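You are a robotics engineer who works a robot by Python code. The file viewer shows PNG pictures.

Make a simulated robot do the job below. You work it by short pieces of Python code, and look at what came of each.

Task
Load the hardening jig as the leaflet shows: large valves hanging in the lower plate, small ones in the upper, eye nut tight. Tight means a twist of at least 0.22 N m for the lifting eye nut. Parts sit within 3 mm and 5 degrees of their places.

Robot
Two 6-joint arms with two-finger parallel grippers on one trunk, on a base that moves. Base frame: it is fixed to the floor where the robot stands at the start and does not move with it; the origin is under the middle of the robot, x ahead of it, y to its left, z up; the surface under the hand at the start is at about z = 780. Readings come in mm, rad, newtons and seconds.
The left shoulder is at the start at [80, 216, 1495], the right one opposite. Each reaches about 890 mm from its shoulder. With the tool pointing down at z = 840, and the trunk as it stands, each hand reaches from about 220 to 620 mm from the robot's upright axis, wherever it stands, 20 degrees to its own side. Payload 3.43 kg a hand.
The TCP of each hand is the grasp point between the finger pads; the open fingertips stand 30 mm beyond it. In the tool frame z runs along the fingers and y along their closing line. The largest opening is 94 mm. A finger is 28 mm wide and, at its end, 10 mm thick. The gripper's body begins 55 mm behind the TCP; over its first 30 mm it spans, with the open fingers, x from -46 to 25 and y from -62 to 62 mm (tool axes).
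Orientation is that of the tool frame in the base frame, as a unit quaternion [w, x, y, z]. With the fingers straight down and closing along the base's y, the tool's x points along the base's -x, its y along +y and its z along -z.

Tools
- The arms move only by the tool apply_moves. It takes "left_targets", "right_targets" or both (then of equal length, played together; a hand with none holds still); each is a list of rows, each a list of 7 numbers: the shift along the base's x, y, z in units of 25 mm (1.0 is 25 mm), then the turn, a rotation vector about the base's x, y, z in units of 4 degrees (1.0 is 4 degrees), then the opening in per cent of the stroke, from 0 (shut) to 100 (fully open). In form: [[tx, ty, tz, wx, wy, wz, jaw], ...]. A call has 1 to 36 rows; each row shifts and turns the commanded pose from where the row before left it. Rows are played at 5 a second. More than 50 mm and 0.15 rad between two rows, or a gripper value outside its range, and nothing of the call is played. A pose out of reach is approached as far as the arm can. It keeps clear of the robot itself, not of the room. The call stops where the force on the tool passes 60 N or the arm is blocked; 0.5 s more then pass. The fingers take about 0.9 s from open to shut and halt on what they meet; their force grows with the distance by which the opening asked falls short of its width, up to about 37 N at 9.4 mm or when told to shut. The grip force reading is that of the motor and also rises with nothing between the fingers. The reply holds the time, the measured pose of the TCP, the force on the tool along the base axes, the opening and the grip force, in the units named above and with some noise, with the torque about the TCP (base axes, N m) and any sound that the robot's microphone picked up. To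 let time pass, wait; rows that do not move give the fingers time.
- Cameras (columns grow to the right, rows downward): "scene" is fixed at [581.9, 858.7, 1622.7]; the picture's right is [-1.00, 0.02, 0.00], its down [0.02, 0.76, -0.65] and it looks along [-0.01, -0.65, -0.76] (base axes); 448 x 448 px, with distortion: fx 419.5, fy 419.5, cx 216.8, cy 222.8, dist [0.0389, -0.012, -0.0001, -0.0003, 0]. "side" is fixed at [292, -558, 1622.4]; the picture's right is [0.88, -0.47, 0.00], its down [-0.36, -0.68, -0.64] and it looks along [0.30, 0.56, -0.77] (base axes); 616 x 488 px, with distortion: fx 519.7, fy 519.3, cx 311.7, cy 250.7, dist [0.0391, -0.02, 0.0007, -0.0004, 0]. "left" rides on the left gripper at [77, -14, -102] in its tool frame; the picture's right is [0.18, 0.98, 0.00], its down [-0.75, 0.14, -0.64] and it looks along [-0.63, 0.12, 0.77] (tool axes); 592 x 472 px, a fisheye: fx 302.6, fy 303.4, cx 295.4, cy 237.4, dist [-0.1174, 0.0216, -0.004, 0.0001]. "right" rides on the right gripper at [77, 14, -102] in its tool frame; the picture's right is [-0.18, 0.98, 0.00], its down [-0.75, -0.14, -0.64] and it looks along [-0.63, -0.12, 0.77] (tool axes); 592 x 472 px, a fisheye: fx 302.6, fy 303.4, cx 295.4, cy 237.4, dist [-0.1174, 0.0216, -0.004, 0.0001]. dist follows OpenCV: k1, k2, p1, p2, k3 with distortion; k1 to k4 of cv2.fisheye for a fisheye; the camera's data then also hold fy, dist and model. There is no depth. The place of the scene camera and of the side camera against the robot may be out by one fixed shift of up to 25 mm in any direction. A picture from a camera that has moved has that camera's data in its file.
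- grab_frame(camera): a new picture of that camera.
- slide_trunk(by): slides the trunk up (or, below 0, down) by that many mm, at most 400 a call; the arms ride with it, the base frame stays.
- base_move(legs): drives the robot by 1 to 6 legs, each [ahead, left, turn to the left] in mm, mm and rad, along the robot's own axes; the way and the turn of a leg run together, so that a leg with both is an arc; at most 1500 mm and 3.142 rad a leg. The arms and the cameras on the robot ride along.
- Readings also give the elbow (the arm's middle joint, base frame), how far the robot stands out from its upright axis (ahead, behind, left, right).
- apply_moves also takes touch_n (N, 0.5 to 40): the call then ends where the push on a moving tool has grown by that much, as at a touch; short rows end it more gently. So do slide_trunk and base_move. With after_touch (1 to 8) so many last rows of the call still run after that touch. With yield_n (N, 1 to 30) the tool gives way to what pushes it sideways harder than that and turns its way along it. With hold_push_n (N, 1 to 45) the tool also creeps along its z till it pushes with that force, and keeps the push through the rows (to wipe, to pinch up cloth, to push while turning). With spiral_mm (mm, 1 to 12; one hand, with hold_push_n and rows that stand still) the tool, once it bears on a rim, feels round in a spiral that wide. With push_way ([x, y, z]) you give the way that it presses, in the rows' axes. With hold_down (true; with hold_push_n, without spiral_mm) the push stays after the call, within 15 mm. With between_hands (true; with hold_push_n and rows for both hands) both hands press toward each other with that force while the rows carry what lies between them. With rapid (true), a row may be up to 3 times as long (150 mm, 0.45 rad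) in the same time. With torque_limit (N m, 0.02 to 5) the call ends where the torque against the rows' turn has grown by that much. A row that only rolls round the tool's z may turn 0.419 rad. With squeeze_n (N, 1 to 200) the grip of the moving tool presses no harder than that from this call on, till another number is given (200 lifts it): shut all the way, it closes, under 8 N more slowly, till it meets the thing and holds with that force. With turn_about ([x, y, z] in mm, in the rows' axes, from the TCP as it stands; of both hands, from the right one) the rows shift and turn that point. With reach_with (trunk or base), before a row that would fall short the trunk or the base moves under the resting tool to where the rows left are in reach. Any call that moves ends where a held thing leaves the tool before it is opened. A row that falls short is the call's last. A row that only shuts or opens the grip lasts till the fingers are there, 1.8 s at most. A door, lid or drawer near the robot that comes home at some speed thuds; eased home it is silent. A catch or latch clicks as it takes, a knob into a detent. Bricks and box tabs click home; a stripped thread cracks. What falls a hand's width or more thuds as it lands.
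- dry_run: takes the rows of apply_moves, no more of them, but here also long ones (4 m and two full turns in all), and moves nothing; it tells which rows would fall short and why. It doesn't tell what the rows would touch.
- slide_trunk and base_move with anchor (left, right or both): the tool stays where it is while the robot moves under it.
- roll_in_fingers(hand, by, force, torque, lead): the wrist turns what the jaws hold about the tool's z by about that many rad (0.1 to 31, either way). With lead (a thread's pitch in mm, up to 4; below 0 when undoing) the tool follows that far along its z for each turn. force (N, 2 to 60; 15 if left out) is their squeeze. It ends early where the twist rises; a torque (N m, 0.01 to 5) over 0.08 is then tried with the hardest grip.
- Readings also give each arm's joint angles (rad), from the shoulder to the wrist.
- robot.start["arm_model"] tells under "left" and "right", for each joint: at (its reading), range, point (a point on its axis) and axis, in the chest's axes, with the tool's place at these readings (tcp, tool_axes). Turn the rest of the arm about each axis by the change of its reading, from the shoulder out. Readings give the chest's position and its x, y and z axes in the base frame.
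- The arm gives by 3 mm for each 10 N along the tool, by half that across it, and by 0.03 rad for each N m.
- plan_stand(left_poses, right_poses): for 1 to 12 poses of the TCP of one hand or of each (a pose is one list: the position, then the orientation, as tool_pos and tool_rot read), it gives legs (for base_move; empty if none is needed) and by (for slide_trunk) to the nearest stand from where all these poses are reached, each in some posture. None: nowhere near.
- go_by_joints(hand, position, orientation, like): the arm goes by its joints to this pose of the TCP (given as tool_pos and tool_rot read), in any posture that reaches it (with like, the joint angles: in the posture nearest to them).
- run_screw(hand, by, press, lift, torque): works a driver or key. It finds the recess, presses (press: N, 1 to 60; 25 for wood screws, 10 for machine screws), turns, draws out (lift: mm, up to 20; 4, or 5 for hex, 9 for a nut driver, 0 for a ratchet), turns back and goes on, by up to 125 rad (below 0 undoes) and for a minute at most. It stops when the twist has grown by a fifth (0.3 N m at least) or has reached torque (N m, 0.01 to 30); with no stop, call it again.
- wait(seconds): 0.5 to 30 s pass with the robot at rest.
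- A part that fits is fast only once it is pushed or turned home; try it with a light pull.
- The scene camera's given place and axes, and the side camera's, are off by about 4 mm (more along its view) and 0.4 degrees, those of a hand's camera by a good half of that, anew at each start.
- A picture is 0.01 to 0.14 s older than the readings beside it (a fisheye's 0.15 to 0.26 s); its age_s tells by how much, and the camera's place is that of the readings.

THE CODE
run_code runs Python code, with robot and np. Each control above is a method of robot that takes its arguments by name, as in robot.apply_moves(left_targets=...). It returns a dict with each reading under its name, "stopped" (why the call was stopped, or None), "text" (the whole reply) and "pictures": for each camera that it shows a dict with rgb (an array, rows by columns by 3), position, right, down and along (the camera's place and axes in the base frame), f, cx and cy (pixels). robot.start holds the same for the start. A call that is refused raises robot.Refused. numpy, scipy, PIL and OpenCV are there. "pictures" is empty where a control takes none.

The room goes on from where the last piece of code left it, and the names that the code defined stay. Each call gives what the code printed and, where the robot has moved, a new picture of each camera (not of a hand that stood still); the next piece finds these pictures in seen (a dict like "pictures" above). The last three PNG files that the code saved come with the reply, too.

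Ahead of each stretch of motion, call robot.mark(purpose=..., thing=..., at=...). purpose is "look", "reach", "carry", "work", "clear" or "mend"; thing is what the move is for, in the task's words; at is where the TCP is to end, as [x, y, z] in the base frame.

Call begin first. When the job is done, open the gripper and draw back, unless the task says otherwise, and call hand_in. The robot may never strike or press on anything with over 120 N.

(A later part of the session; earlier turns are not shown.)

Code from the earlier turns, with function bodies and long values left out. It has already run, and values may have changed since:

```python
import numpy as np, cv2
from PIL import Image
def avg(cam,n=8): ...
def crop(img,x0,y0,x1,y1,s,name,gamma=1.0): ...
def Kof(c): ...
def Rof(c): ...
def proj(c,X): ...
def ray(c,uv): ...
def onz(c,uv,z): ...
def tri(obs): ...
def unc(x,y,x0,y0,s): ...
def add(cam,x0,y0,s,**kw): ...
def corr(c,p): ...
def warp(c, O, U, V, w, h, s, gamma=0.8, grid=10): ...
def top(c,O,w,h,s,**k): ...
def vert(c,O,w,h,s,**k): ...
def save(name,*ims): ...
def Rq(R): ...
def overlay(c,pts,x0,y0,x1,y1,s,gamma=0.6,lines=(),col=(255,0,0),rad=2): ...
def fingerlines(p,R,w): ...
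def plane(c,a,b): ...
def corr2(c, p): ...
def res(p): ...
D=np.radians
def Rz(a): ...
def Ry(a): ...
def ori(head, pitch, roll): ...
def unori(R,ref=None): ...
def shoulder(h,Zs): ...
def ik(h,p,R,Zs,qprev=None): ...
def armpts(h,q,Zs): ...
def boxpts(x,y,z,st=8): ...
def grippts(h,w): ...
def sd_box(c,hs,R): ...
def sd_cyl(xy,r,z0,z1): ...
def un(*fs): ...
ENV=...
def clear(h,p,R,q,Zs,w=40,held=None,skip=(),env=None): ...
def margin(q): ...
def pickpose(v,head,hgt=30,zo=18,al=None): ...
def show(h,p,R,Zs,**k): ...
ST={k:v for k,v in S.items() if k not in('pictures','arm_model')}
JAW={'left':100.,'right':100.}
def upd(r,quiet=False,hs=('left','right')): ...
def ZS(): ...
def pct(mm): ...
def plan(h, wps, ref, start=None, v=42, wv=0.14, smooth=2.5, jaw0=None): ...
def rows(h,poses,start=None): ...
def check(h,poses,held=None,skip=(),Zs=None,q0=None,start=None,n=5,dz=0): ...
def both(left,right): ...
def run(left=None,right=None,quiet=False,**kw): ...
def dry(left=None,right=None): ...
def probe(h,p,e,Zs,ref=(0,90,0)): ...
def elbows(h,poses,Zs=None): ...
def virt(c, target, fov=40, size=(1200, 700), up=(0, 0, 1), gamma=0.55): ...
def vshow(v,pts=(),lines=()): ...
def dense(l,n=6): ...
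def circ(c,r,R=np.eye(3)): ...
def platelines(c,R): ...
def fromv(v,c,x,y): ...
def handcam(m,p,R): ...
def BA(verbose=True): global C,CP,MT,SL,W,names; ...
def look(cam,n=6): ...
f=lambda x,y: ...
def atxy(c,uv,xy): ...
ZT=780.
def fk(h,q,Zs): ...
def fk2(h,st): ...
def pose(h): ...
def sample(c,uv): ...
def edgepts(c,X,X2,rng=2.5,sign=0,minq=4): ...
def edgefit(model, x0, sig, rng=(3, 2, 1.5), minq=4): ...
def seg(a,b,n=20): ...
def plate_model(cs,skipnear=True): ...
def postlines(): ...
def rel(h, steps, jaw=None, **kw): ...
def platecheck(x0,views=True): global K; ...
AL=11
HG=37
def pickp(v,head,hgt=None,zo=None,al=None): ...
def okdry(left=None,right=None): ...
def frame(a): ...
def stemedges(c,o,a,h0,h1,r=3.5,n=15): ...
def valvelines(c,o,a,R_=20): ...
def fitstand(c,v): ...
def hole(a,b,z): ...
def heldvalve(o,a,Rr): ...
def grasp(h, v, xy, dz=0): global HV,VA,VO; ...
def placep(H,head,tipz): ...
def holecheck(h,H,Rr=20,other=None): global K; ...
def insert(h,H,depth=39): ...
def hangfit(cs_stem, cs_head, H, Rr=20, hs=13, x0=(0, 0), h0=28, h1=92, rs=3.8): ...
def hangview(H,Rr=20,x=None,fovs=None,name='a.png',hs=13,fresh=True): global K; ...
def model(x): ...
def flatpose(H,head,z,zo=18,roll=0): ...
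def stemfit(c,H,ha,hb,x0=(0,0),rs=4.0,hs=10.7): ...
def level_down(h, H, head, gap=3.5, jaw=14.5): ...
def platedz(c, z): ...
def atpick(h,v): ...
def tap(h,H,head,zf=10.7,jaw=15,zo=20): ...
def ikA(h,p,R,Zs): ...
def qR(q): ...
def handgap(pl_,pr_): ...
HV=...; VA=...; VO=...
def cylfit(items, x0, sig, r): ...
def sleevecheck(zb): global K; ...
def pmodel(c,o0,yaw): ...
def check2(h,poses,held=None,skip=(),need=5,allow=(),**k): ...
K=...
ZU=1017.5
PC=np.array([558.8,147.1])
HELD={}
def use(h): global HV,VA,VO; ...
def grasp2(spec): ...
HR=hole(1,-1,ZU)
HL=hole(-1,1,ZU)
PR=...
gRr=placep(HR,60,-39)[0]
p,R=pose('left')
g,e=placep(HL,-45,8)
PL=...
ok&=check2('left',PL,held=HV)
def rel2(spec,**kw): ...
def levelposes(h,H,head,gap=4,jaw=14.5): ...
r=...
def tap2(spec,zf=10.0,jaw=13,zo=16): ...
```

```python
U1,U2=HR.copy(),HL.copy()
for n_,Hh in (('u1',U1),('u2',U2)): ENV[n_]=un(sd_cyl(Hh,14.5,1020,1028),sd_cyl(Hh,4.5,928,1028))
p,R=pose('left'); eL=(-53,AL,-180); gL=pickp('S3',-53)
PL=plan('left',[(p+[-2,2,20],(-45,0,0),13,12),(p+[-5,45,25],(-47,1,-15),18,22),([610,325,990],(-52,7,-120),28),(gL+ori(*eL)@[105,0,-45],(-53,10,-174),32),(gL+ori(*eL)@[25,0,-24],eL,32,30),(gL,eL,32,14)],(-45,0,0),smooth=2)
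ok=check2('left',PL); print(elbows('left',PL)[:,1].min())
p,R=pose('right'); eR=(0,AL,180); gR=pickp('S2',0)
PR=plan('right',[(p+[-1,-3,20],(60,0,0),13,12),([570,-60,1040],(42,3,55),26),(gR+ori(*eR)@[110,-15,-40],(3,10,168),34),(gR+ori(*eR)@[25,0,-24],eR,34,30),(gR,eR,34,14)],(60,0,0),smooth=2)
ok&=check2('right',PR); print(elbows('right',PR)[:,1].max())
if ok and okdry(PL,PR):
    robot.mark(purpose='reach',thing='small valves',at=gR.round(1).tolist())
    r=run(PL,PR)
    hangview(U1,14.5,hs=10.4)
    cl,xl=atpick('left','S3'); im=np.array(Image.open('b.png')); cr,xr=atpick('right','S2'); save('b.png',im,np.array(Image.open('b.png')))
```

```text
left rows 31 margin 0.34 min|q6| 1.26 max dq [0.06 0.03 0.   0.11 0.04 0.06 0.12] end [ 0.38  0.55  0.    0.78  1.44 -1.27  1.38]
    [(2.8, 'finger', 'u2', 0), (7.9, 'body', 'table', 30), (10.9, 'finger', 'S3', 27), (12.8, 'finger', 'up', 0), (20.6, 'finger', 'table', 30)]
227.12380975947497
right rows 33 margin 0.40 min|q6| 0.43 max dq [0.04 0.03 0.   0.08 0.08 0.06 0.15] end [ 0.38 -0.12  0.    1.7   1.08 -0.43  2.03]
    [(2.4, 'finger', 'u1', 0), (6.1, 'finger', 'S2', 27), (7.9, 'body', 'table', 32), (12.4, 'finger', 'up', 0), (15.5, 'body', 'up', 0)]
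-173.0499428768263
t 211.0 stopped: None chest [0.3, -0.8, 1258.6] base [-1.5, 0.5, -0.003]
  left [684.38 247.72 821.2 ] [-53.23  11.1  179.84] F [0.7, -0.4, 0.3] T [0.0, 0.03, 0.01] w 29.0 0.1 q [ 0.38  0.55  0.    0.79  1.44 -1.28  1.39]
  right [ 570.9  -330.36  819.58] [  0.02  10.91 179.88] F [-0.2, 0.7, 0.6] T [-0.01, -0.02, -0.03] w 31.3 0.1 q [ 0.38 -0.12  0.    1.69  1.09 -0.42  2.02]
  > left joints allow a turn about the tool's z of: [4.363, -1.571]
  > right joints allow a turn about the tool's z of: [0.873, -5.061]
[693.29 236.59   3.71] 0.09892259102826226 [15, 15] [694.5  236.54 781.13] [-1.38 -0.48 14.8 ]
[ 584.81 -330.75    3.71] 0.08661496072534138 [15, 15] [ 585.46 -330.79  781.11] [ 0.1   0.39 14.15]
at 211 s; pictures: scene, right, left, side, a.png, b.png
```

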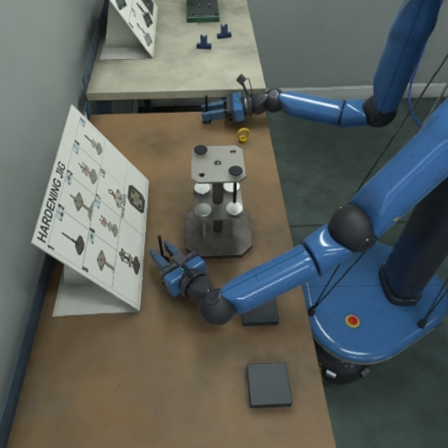

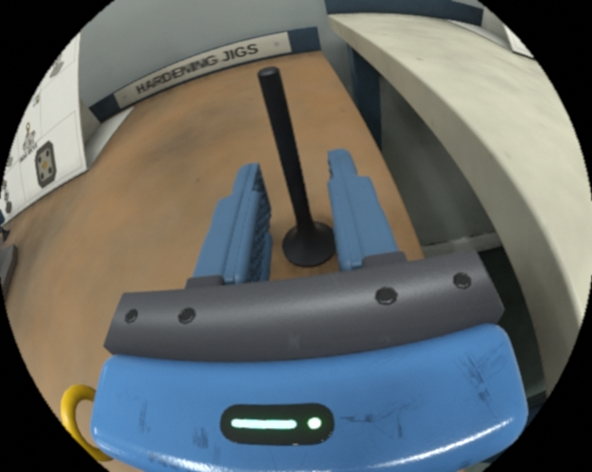

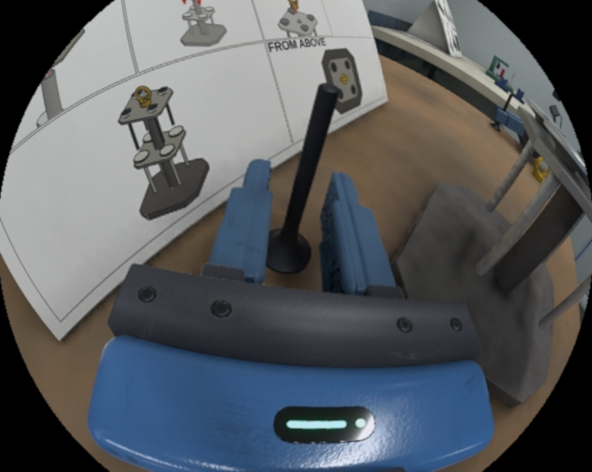

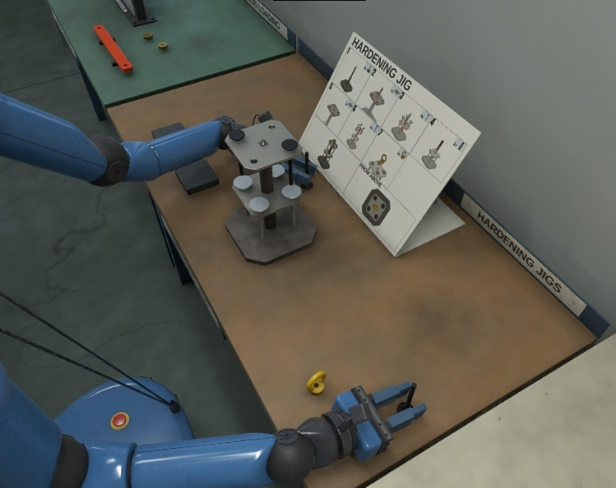

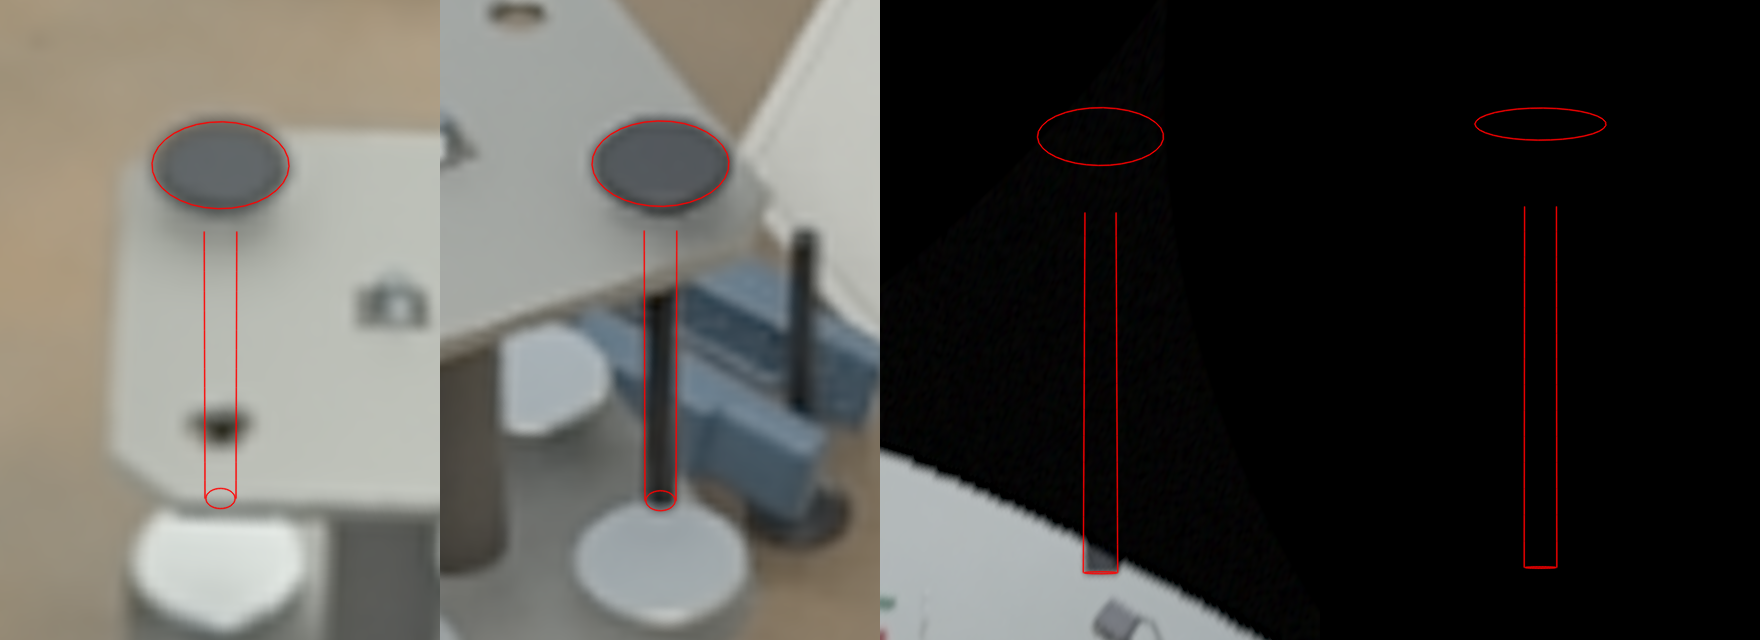

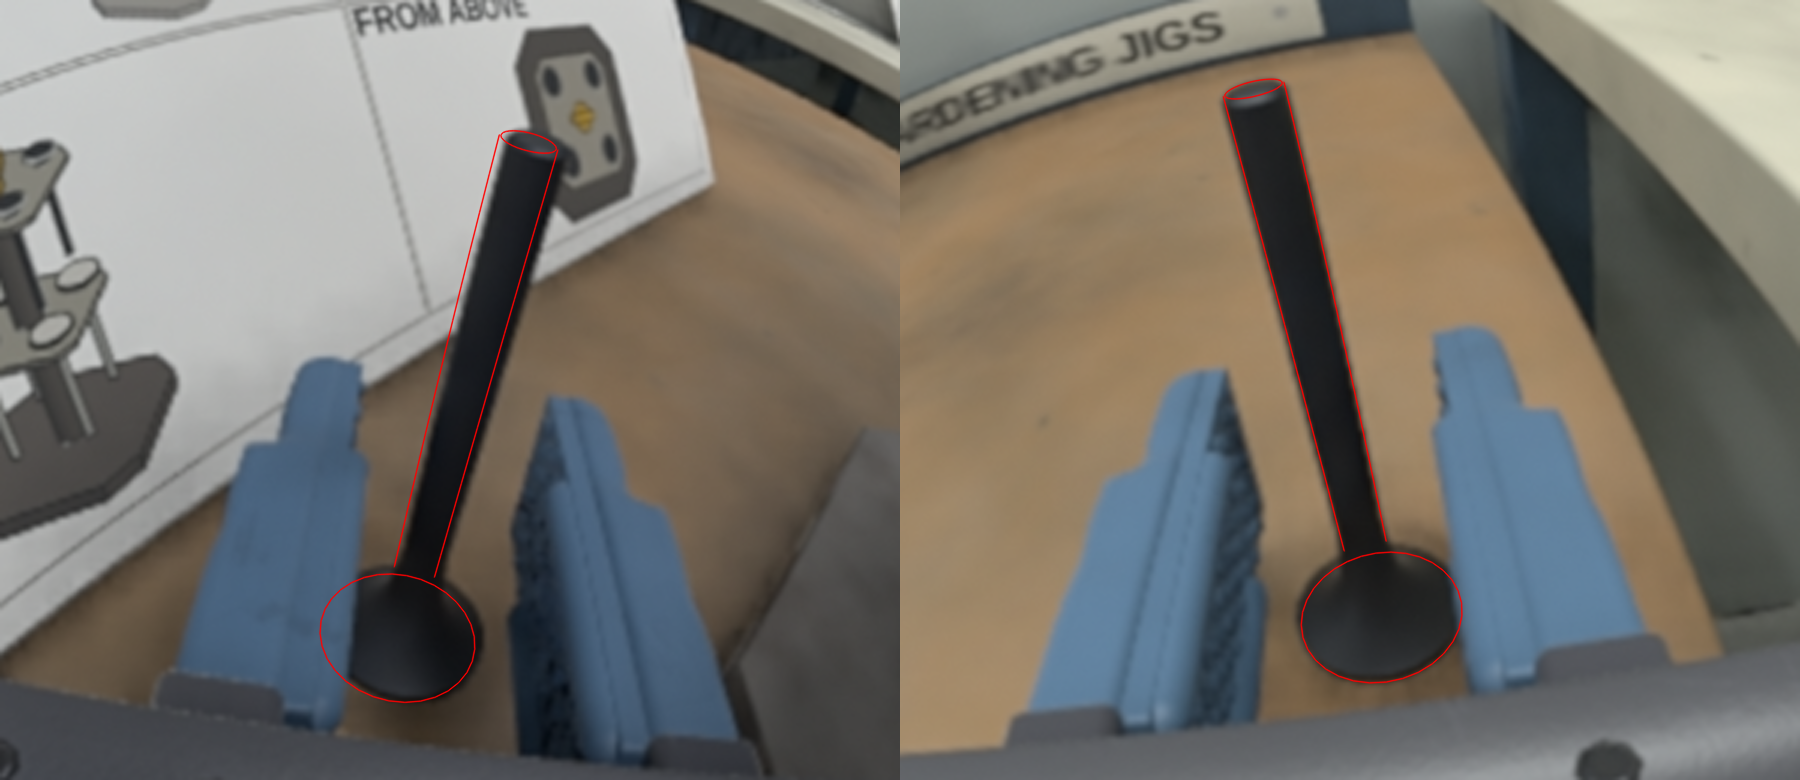

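```python
r=grasp2({'left':('S3',[693.9,235.8],-1.0),'right':('S2',[585.9,-330.7],0)})
HR=hole(-1,-1,ZU); HL=hole(1,1,ZU)
use('right'); p,R=pose('right'); g,e=placep(HR,55,8)
PR=plan('right',[(p+[0,2,50],(0,AL,180),0,20),([560,-110,1030],(28,5,100),0),(g+[-3,-12,24],(53,e[1],5),0),(g,e,0,12)],(0,AL,180))
ok=check2('right',PR,held=HV); gRr=placep(HR,55,-39)[0]; print(elbows('right',PR)[:,1].max())
use('left'); p,R=pose('left'); g,e=placep(HL+[-0.8,-0.8,0.8],-72,8)
PL=plan('left',[(p+[0,2,50],(-53,AL,-180),0,20),([665,265,1040],(-60,3,-125),0),(g+[3,14,28],(-71,e[1],-8),0),(g,e,0,12)],(-53,AL,-180))
ok&=check2('left',PL,held=HV); print(elbows('left',PL)[:,1].min(),handgap(PL[-1],PR[-1]))
if ok and all(4<ST[h+'_grip_width']<10 for h in HELD) and okdry(PL,PR):
    robot.mark(purpose='carry',thing='small valves',at=gRr.round(1).tolist())
    r=run(PL,PR)
    use('right'); holecheck('right',HR,14.5); Image.open('a.png').save('b.png'); use('left'); holecheck('left',HL,14.5)
```

```text
left [-1.19 -0.49 15.77] [-36.52   0.    22.7 ] [ 0.98  0.   -0.19]
right [ 0.31  0.34 15.21] [-36.03   0.    22.21] [ 0.98  0.   -0.19]
t 211.8 stopped: None chest [0.2, -0.7, 1258.6] base [-1.5, 0.5, -0.003]
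  left [684.6  249.91 819.86] [-53.1   11.15 179.95] F [-0.1, 0.5, 0.3] T [0.0, -0.02, 0.04] w 7.1 37.0 q [ 0.38  0.56  0.    0.78  1.44 -1.28  1.38]
  right [ 571.32 -330.33  819.81] [  0.14  10.85 179.91] F [-0.6, 0.4, 0.8] T [0.0, -0.01, 0.01] w 7.4 36.6 q [ 0.38 -0.12  0.    1.69  1.09 -0.42  2.02]
  > left joints allow a turn about the tool's z of: [4.363, -1.571]
  > right joints allow a turn about the tool's z of: [0.873, -5.061]
right rows 32 margin 0.32 min|q6| 0.42 max dq [0.04 0.02 0.   0.06 0.09 0.03 0.14] end [-0.43  0.09  0.    2.07  1.   -0.62 -0.79]
    [(2.3, 'held', 'table', 0), (7.0, 'held', 'up', 31), (9.5, 'body', 'table', 0), (22.5, 'finger', 'table', 0), (35.7, 'body', 'nut', 2)]
-186.9468809925741
left rows 30 margin 0.47 min|q6| 1.28 max dq [0.01 0.02 0.   0.09 0.02 0.03 0.13] end [ 0.37  0.4   0.    1.62  1.77 -1.54 -1.12]
    [(1.8, 'held', 'table', 0), (7.8, 'held', 'up', 29), (10.0, 'body', 'table', 0), (22.5, 'finger', 'table', 0), (31.5, 'finger', 'base', 0)]
279.7440118214004 61.42432353472897
t 218.6 stopped: None chest [0.4, -0.7, 1258.6] base [-1.5, 0.5, -0.003]
  left [ 588.81  197.39 1085.58] [-72.25 -11.    -0.35] F [-0.3, -0.1, -0.6] T [0.02, -0.05, 0.01] w 7.1 37.2 q [ 0.37  0.41  0.    1.61  1.77 -1.54 -1.11]
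  right [ 514.76   95.73 1085.3 ] [ 55.02 -11.06   0.36] F [-0.3, -0.4, -1.2] T [0.0, 0.0, 0.01] w 7.3 37.0 q [-0.43  0.08  0.    2.08  1.01 -0.62 -0.8 ]
  > left joints allow a turn about the tool's z of: [1.745, -4.014]
  > right joints allow a turn about the tool's z of: [3.84, -2.094]
tip-hole [-0.63 -1.8   7.92] tilt [-0.2   0.32]
tip-hole [-0.77 -1.18  8.76] tilt [-0.35 -0.01]
at 219 s; pictures: scene, right, left, side, b.png, a.png
```

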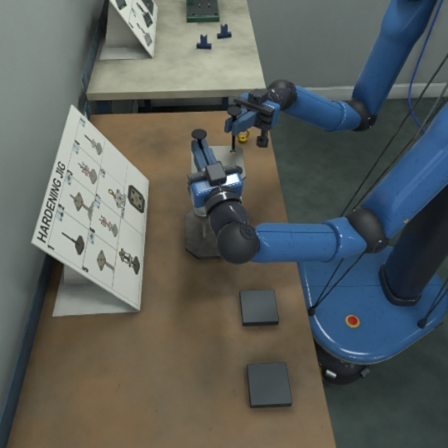

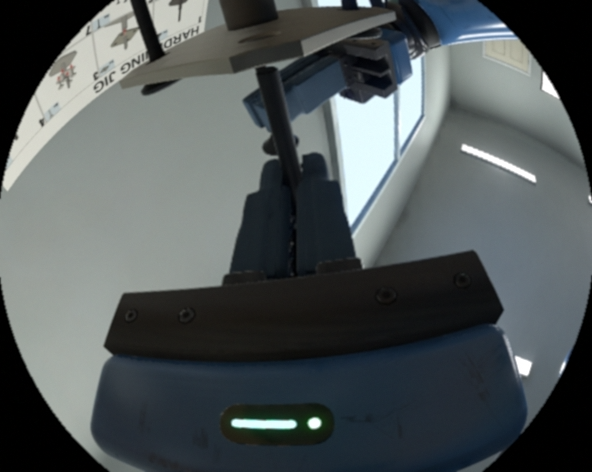

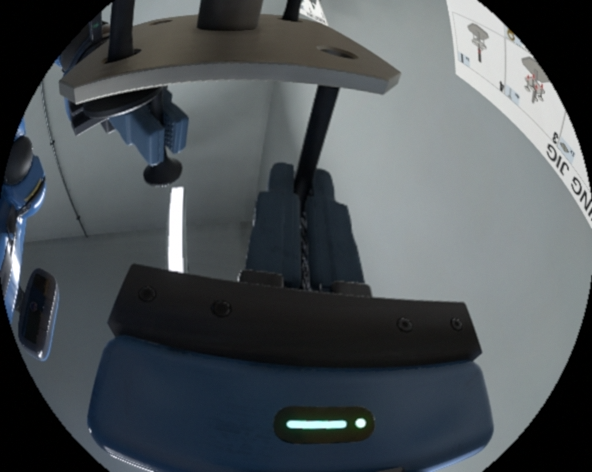

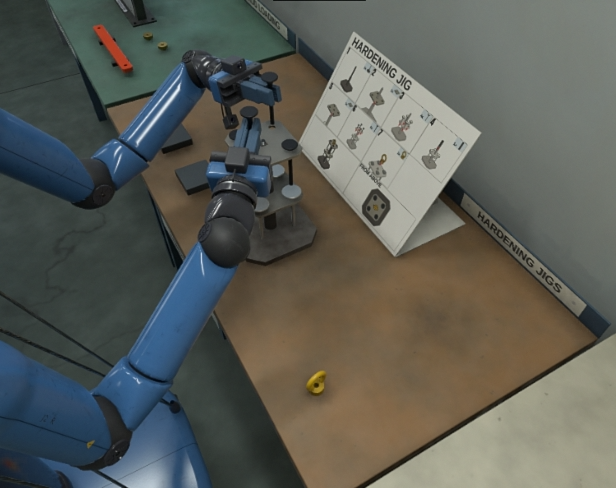

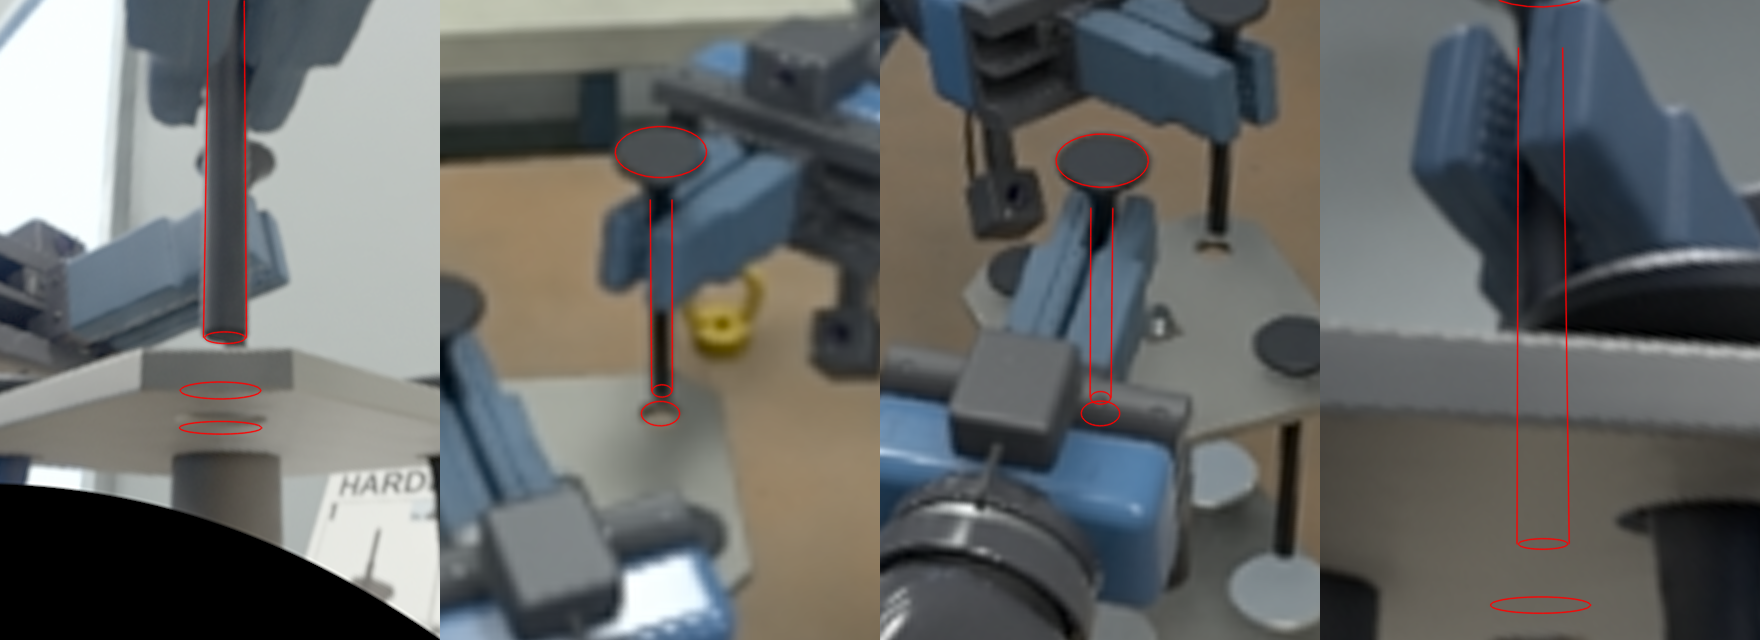

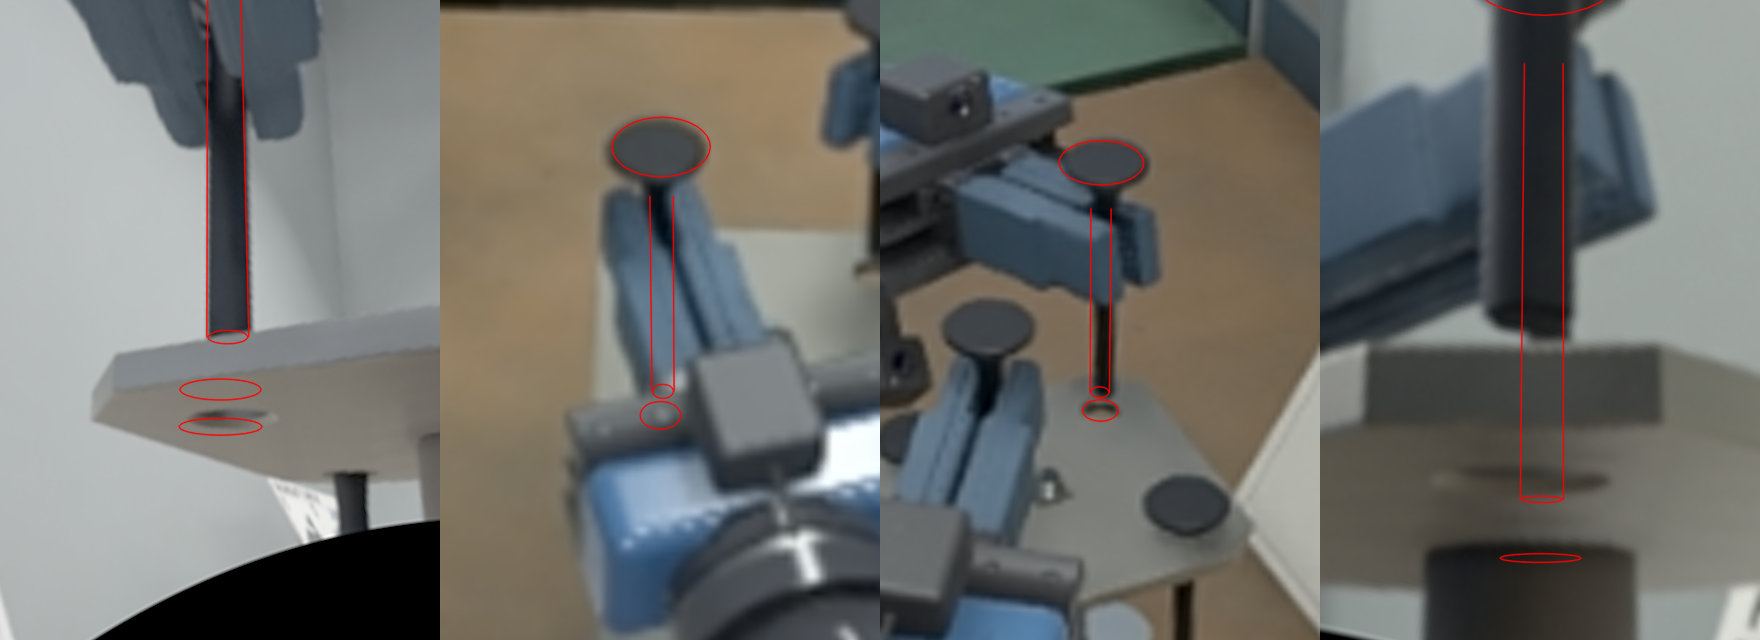

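```python
r=rel2({'left':([[0,0.5,-4.6]]+[[0,0,-4.6]]*9,0),'right':([[0.2,1.1,-3.5]]+[[0,0,-4.6]]*9,0)},touch_n=3)
if not r['stopped']:
    r=run(levelposes('left',HL+[0,0,0.6],-72),levelposes('right',HR+[0,0,0.4],55))
    r=rel2({h:([[0,0,0]]*3,[25,38,38]) for h in ('left','right')})
    r=upd(robot.wait(seconds=0.6),True)
    hangview(HR,14.5,hs=10.4,name='b.png'); hangview(HL,14.5,hs=10.4,fresh=False)
```

```text
t 221.0 stopped: None chest [0.6, -0.7, 1258.6] base [-1.5, 0.5, -0.003]
  left [ 589.29  197.99 1040.81] [-71.85 -11.13   0.04] F [-0.1, -0.4, -1.4] T [0.03, -0.01, -0.02] w 7.1 37.2 q [ 0.37  0.37  0.    1.52  1.77 -1.56 -1.24]
  right [ 515.21   98.1  1039.63] [ 55.1  -11.31   0.02] F [0.6, 0.9, -0.2] T [0.01, 0.02, -0.03] w 7.3 37.2 q [-0.44  0.04  0.    1.97  1.22 -0.55 -1.05]
t 223.2 stopped: None chest [0.4, -0.7, 1258.6] base [-1.5, 0.5, -0.003]
  left [ 587.62  201.15 1034.82] [-72.26   0.12  -0.15] F [0.3, -0.1, 0.8] T [0.03, 0.02, -0.02] w 13.9 0.7 q [ 0.39  0.4   0.    1.59  1.6  -1.64 -1.15]
  right [ 512.99   95.47 1036.52] [55.2   0.57  0.06] F [-0.1, -0.5, -1.6] T [-0.03, 0.03, -0.01] w 11.8 3.8 q [-0.43  0.06  0.    2.08  0.83 -0.77 -0.67]
  > left joints allow a turn about the tool's z of: [1.745, -4.014]
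  > right joints allow a turn about the tool's z of: [3.665, -2.269]
t 224.6 stopped: None chest [0.4, -0.7, 1258.6] base [-1.5, 0.5, -0.003]
  left [ 587.44  201.33 1034.82] [-72.26   0.12  -0.15] F [0.3, -0.5, -0.5] T [0.0, -0.04, 0.02] w 36.1 0.1 q [ 0.39  0.4   0.    1.59  1.6  -1.64 -1.15]
  right [ 512.71   95.99 1036.31] [55.18  0.    0.01] F [0.4, 0.2, 0.3] T [-0.03, -0.01, -0.02] w 36.3 0.1 q [-0.43  0.06  0.    2.07  0.84 -0.75 -0.69]
at 225 s; pictures: scene, right, left, side, b.png, a.png
```

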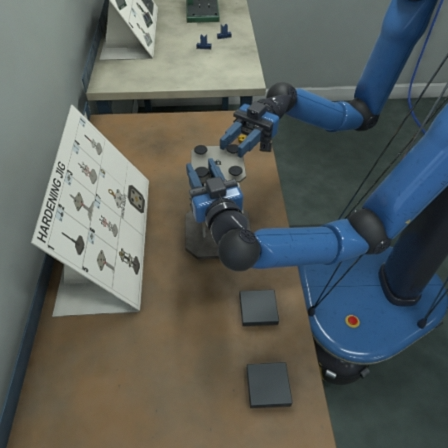

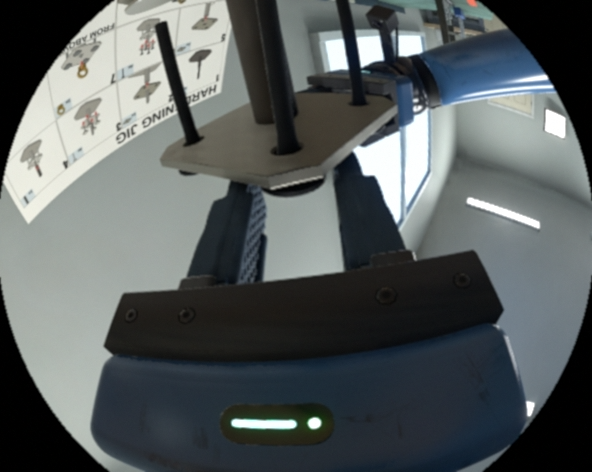

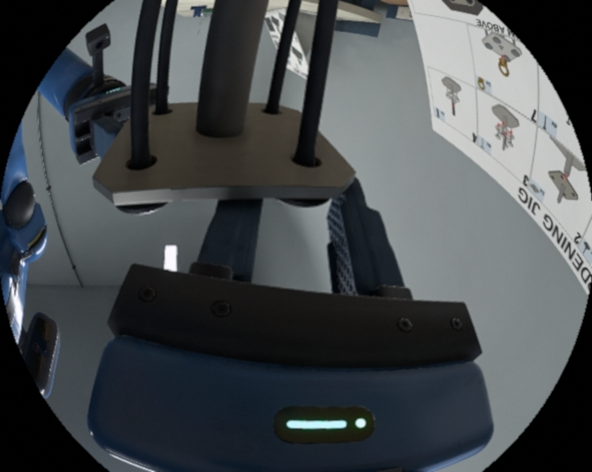

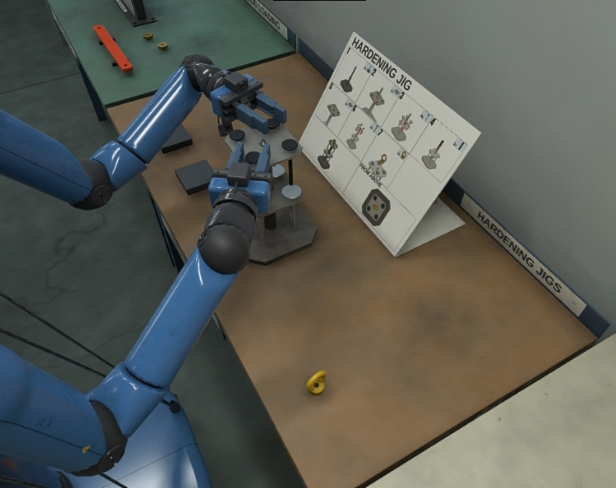

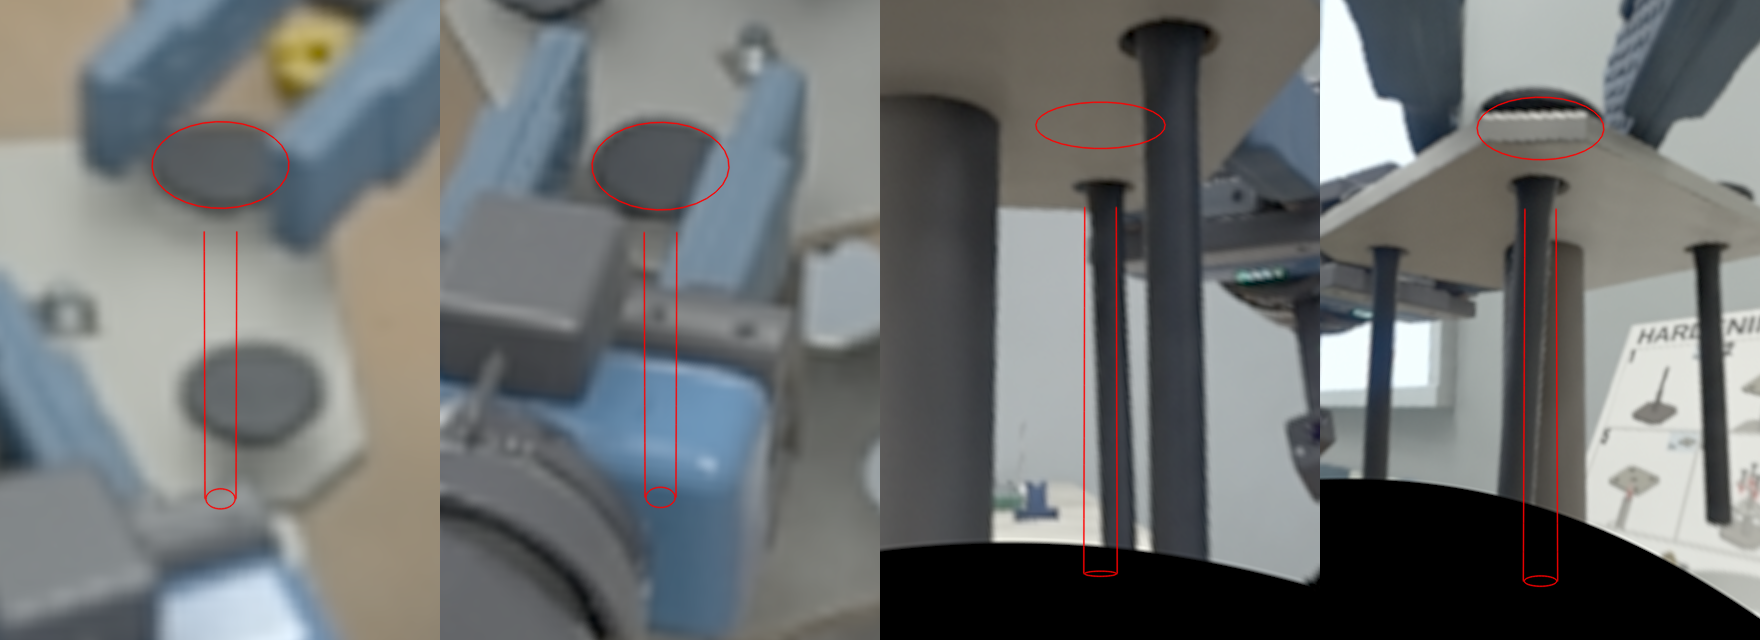

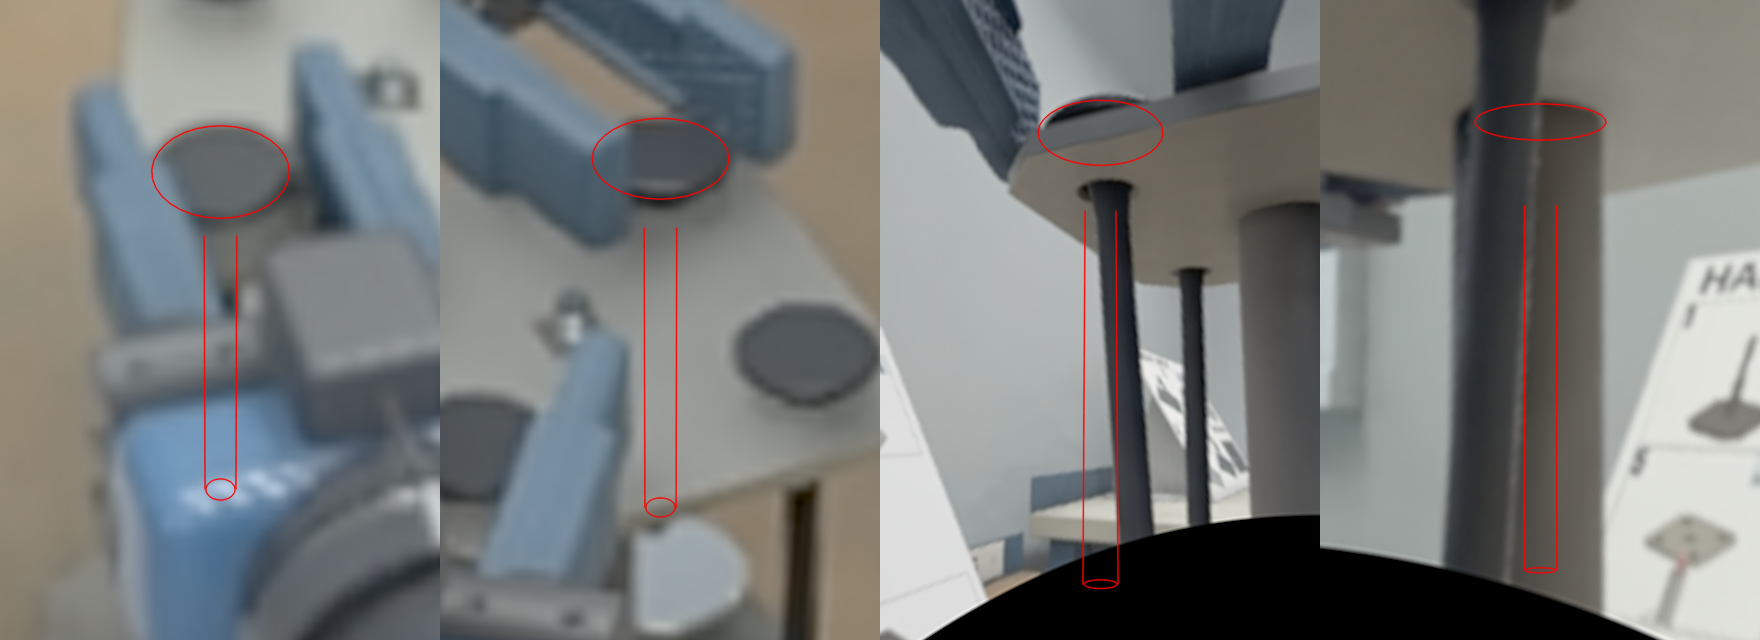

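```python
tap2({'right':(HR+[0,0,0.5],55),'left':(HL+[-1,-0.5,0.5],-72)},zf=10.3)
U3,U4=HR.copy(),HL.copy()
hangview(HR,14.5,hs=10.4,name='b.png'); hangview(HL,14.5,hs=10.4,fresh=False)
for h in ('left','right'): print(h,pose(h)[0][2]-platedz(K[h],ZU)[0][2]-ZU-14)
def lean(c,H,z0=18,z1=62,rs=3.8):
    d=H-c['position']; d[2]=0; d/=np.linalg.norm(d); s=np.array([d[1],-d[0],0])
    def model(x): return [(c,*seg(H-[0,0,z0]+s*(x[0]+z0*D(x[1])+sg*x[2]),H-[0,0,z1]+s*(x[0]+z1*D(x[1])+sg*x[2]),25),0) for sg in (1,-1)]
    x,err,n=edgefit(model,[0,0,rs],[2,5,0.3],rng=(5,3,1.5),minq=2); return s[:2].round(2),x.round(2),round(err,2),n
for nm,Hh in zip('1234',(U1,U2,U3,U4)):
    for h in ('left','right'): print(nm,h,lean(K[h],Hh))
```

```text
> left joints allow a turn about the tool's z of: [1.745, -4.014]
  > right joints allow a turn about the tool's z of: [3.665, -2.269]
right [-1.63 -1.77  1.09] 0.1695295865661341 gap 4.503308987747687
t 228.1 stopped: None chest [0.1, -0.6, 1258.6] base [-1.5, 0.5, -0.003]
  right [ 515.18   96.4  1042.66] [55.11 -0.14 -0.05] F [0.5, 0.0, 1.0] T [0.05, -0.02, 0.0] w 12.4 0.1 q [-0.43  0.07  0.    2.08  0.83 -0.76 -0.67]
left [-0.92 -0.3   1.11] 0.22696979207280252 gap 5.621907689333284
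t 229.6 stopped: stopped in row 5 (left hand): the force on the tool changed by as much as was asked; the commanded pose now lies on the row's line, as far along as the tool got chest [-0.0, -0.8, 1258.6] base [-1.5, 0.5, -0.003]
  left [ 587.7   198.62 1042.24] [-71.79   0.09  -0.18] F [0.2, 0.3, 1.6] T [0.0, -0.05, 0.0] w 12.3 0.3 q [ 0.38  0.4   0.    1.61  1.6  -1.63 -1.12]
  > stopped in row 5 (left hand): the force on the tool changed by as much as was asked; the commanded pose now lies on the row's line, as far along as the tool got
left 10.256886715123528
right 10.760702690046173
1 left (array([-0.96, -0.29]), array([1.54, 0.12, 3.65]), np.float64(0.1), [25, 25])
1 right (array([ 0.52, -0.85]), array([ 0.02, -0.12,  3.65]), np.float64(0.01), [25, 25])
2 left (array([-0.98,  0.18]), array([0.62, 0.45, 3.77]), np.float64(0.1), [25, 25])
2 right (array([ 0.91, -0.42]), array([-0.06, -0.67,  3.61]), np.float64(0.09), [25, 25])
3 left (array([-1. ,  0.1]), array([ 0.8 , -0.14,  3.67]), np.float64(0.09), [25, 25])
3 right (array([ 0.76, -0.65]), array([-0.04, -0.11,  3.41]), np.float64(0.17), [25, 20])
4 left (array([-0.9 , -0.44]), array([1.73, 0.06, 3.76]), np.float64(0.02), [25, 25])
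4 right (array([ 0.75, -0.67]), array([-2.45, -0.01,  3.07]), np.float64(0.1), [25, 17])
at 230 s; pictures: scene, right, left, side, b.png, a.png
```

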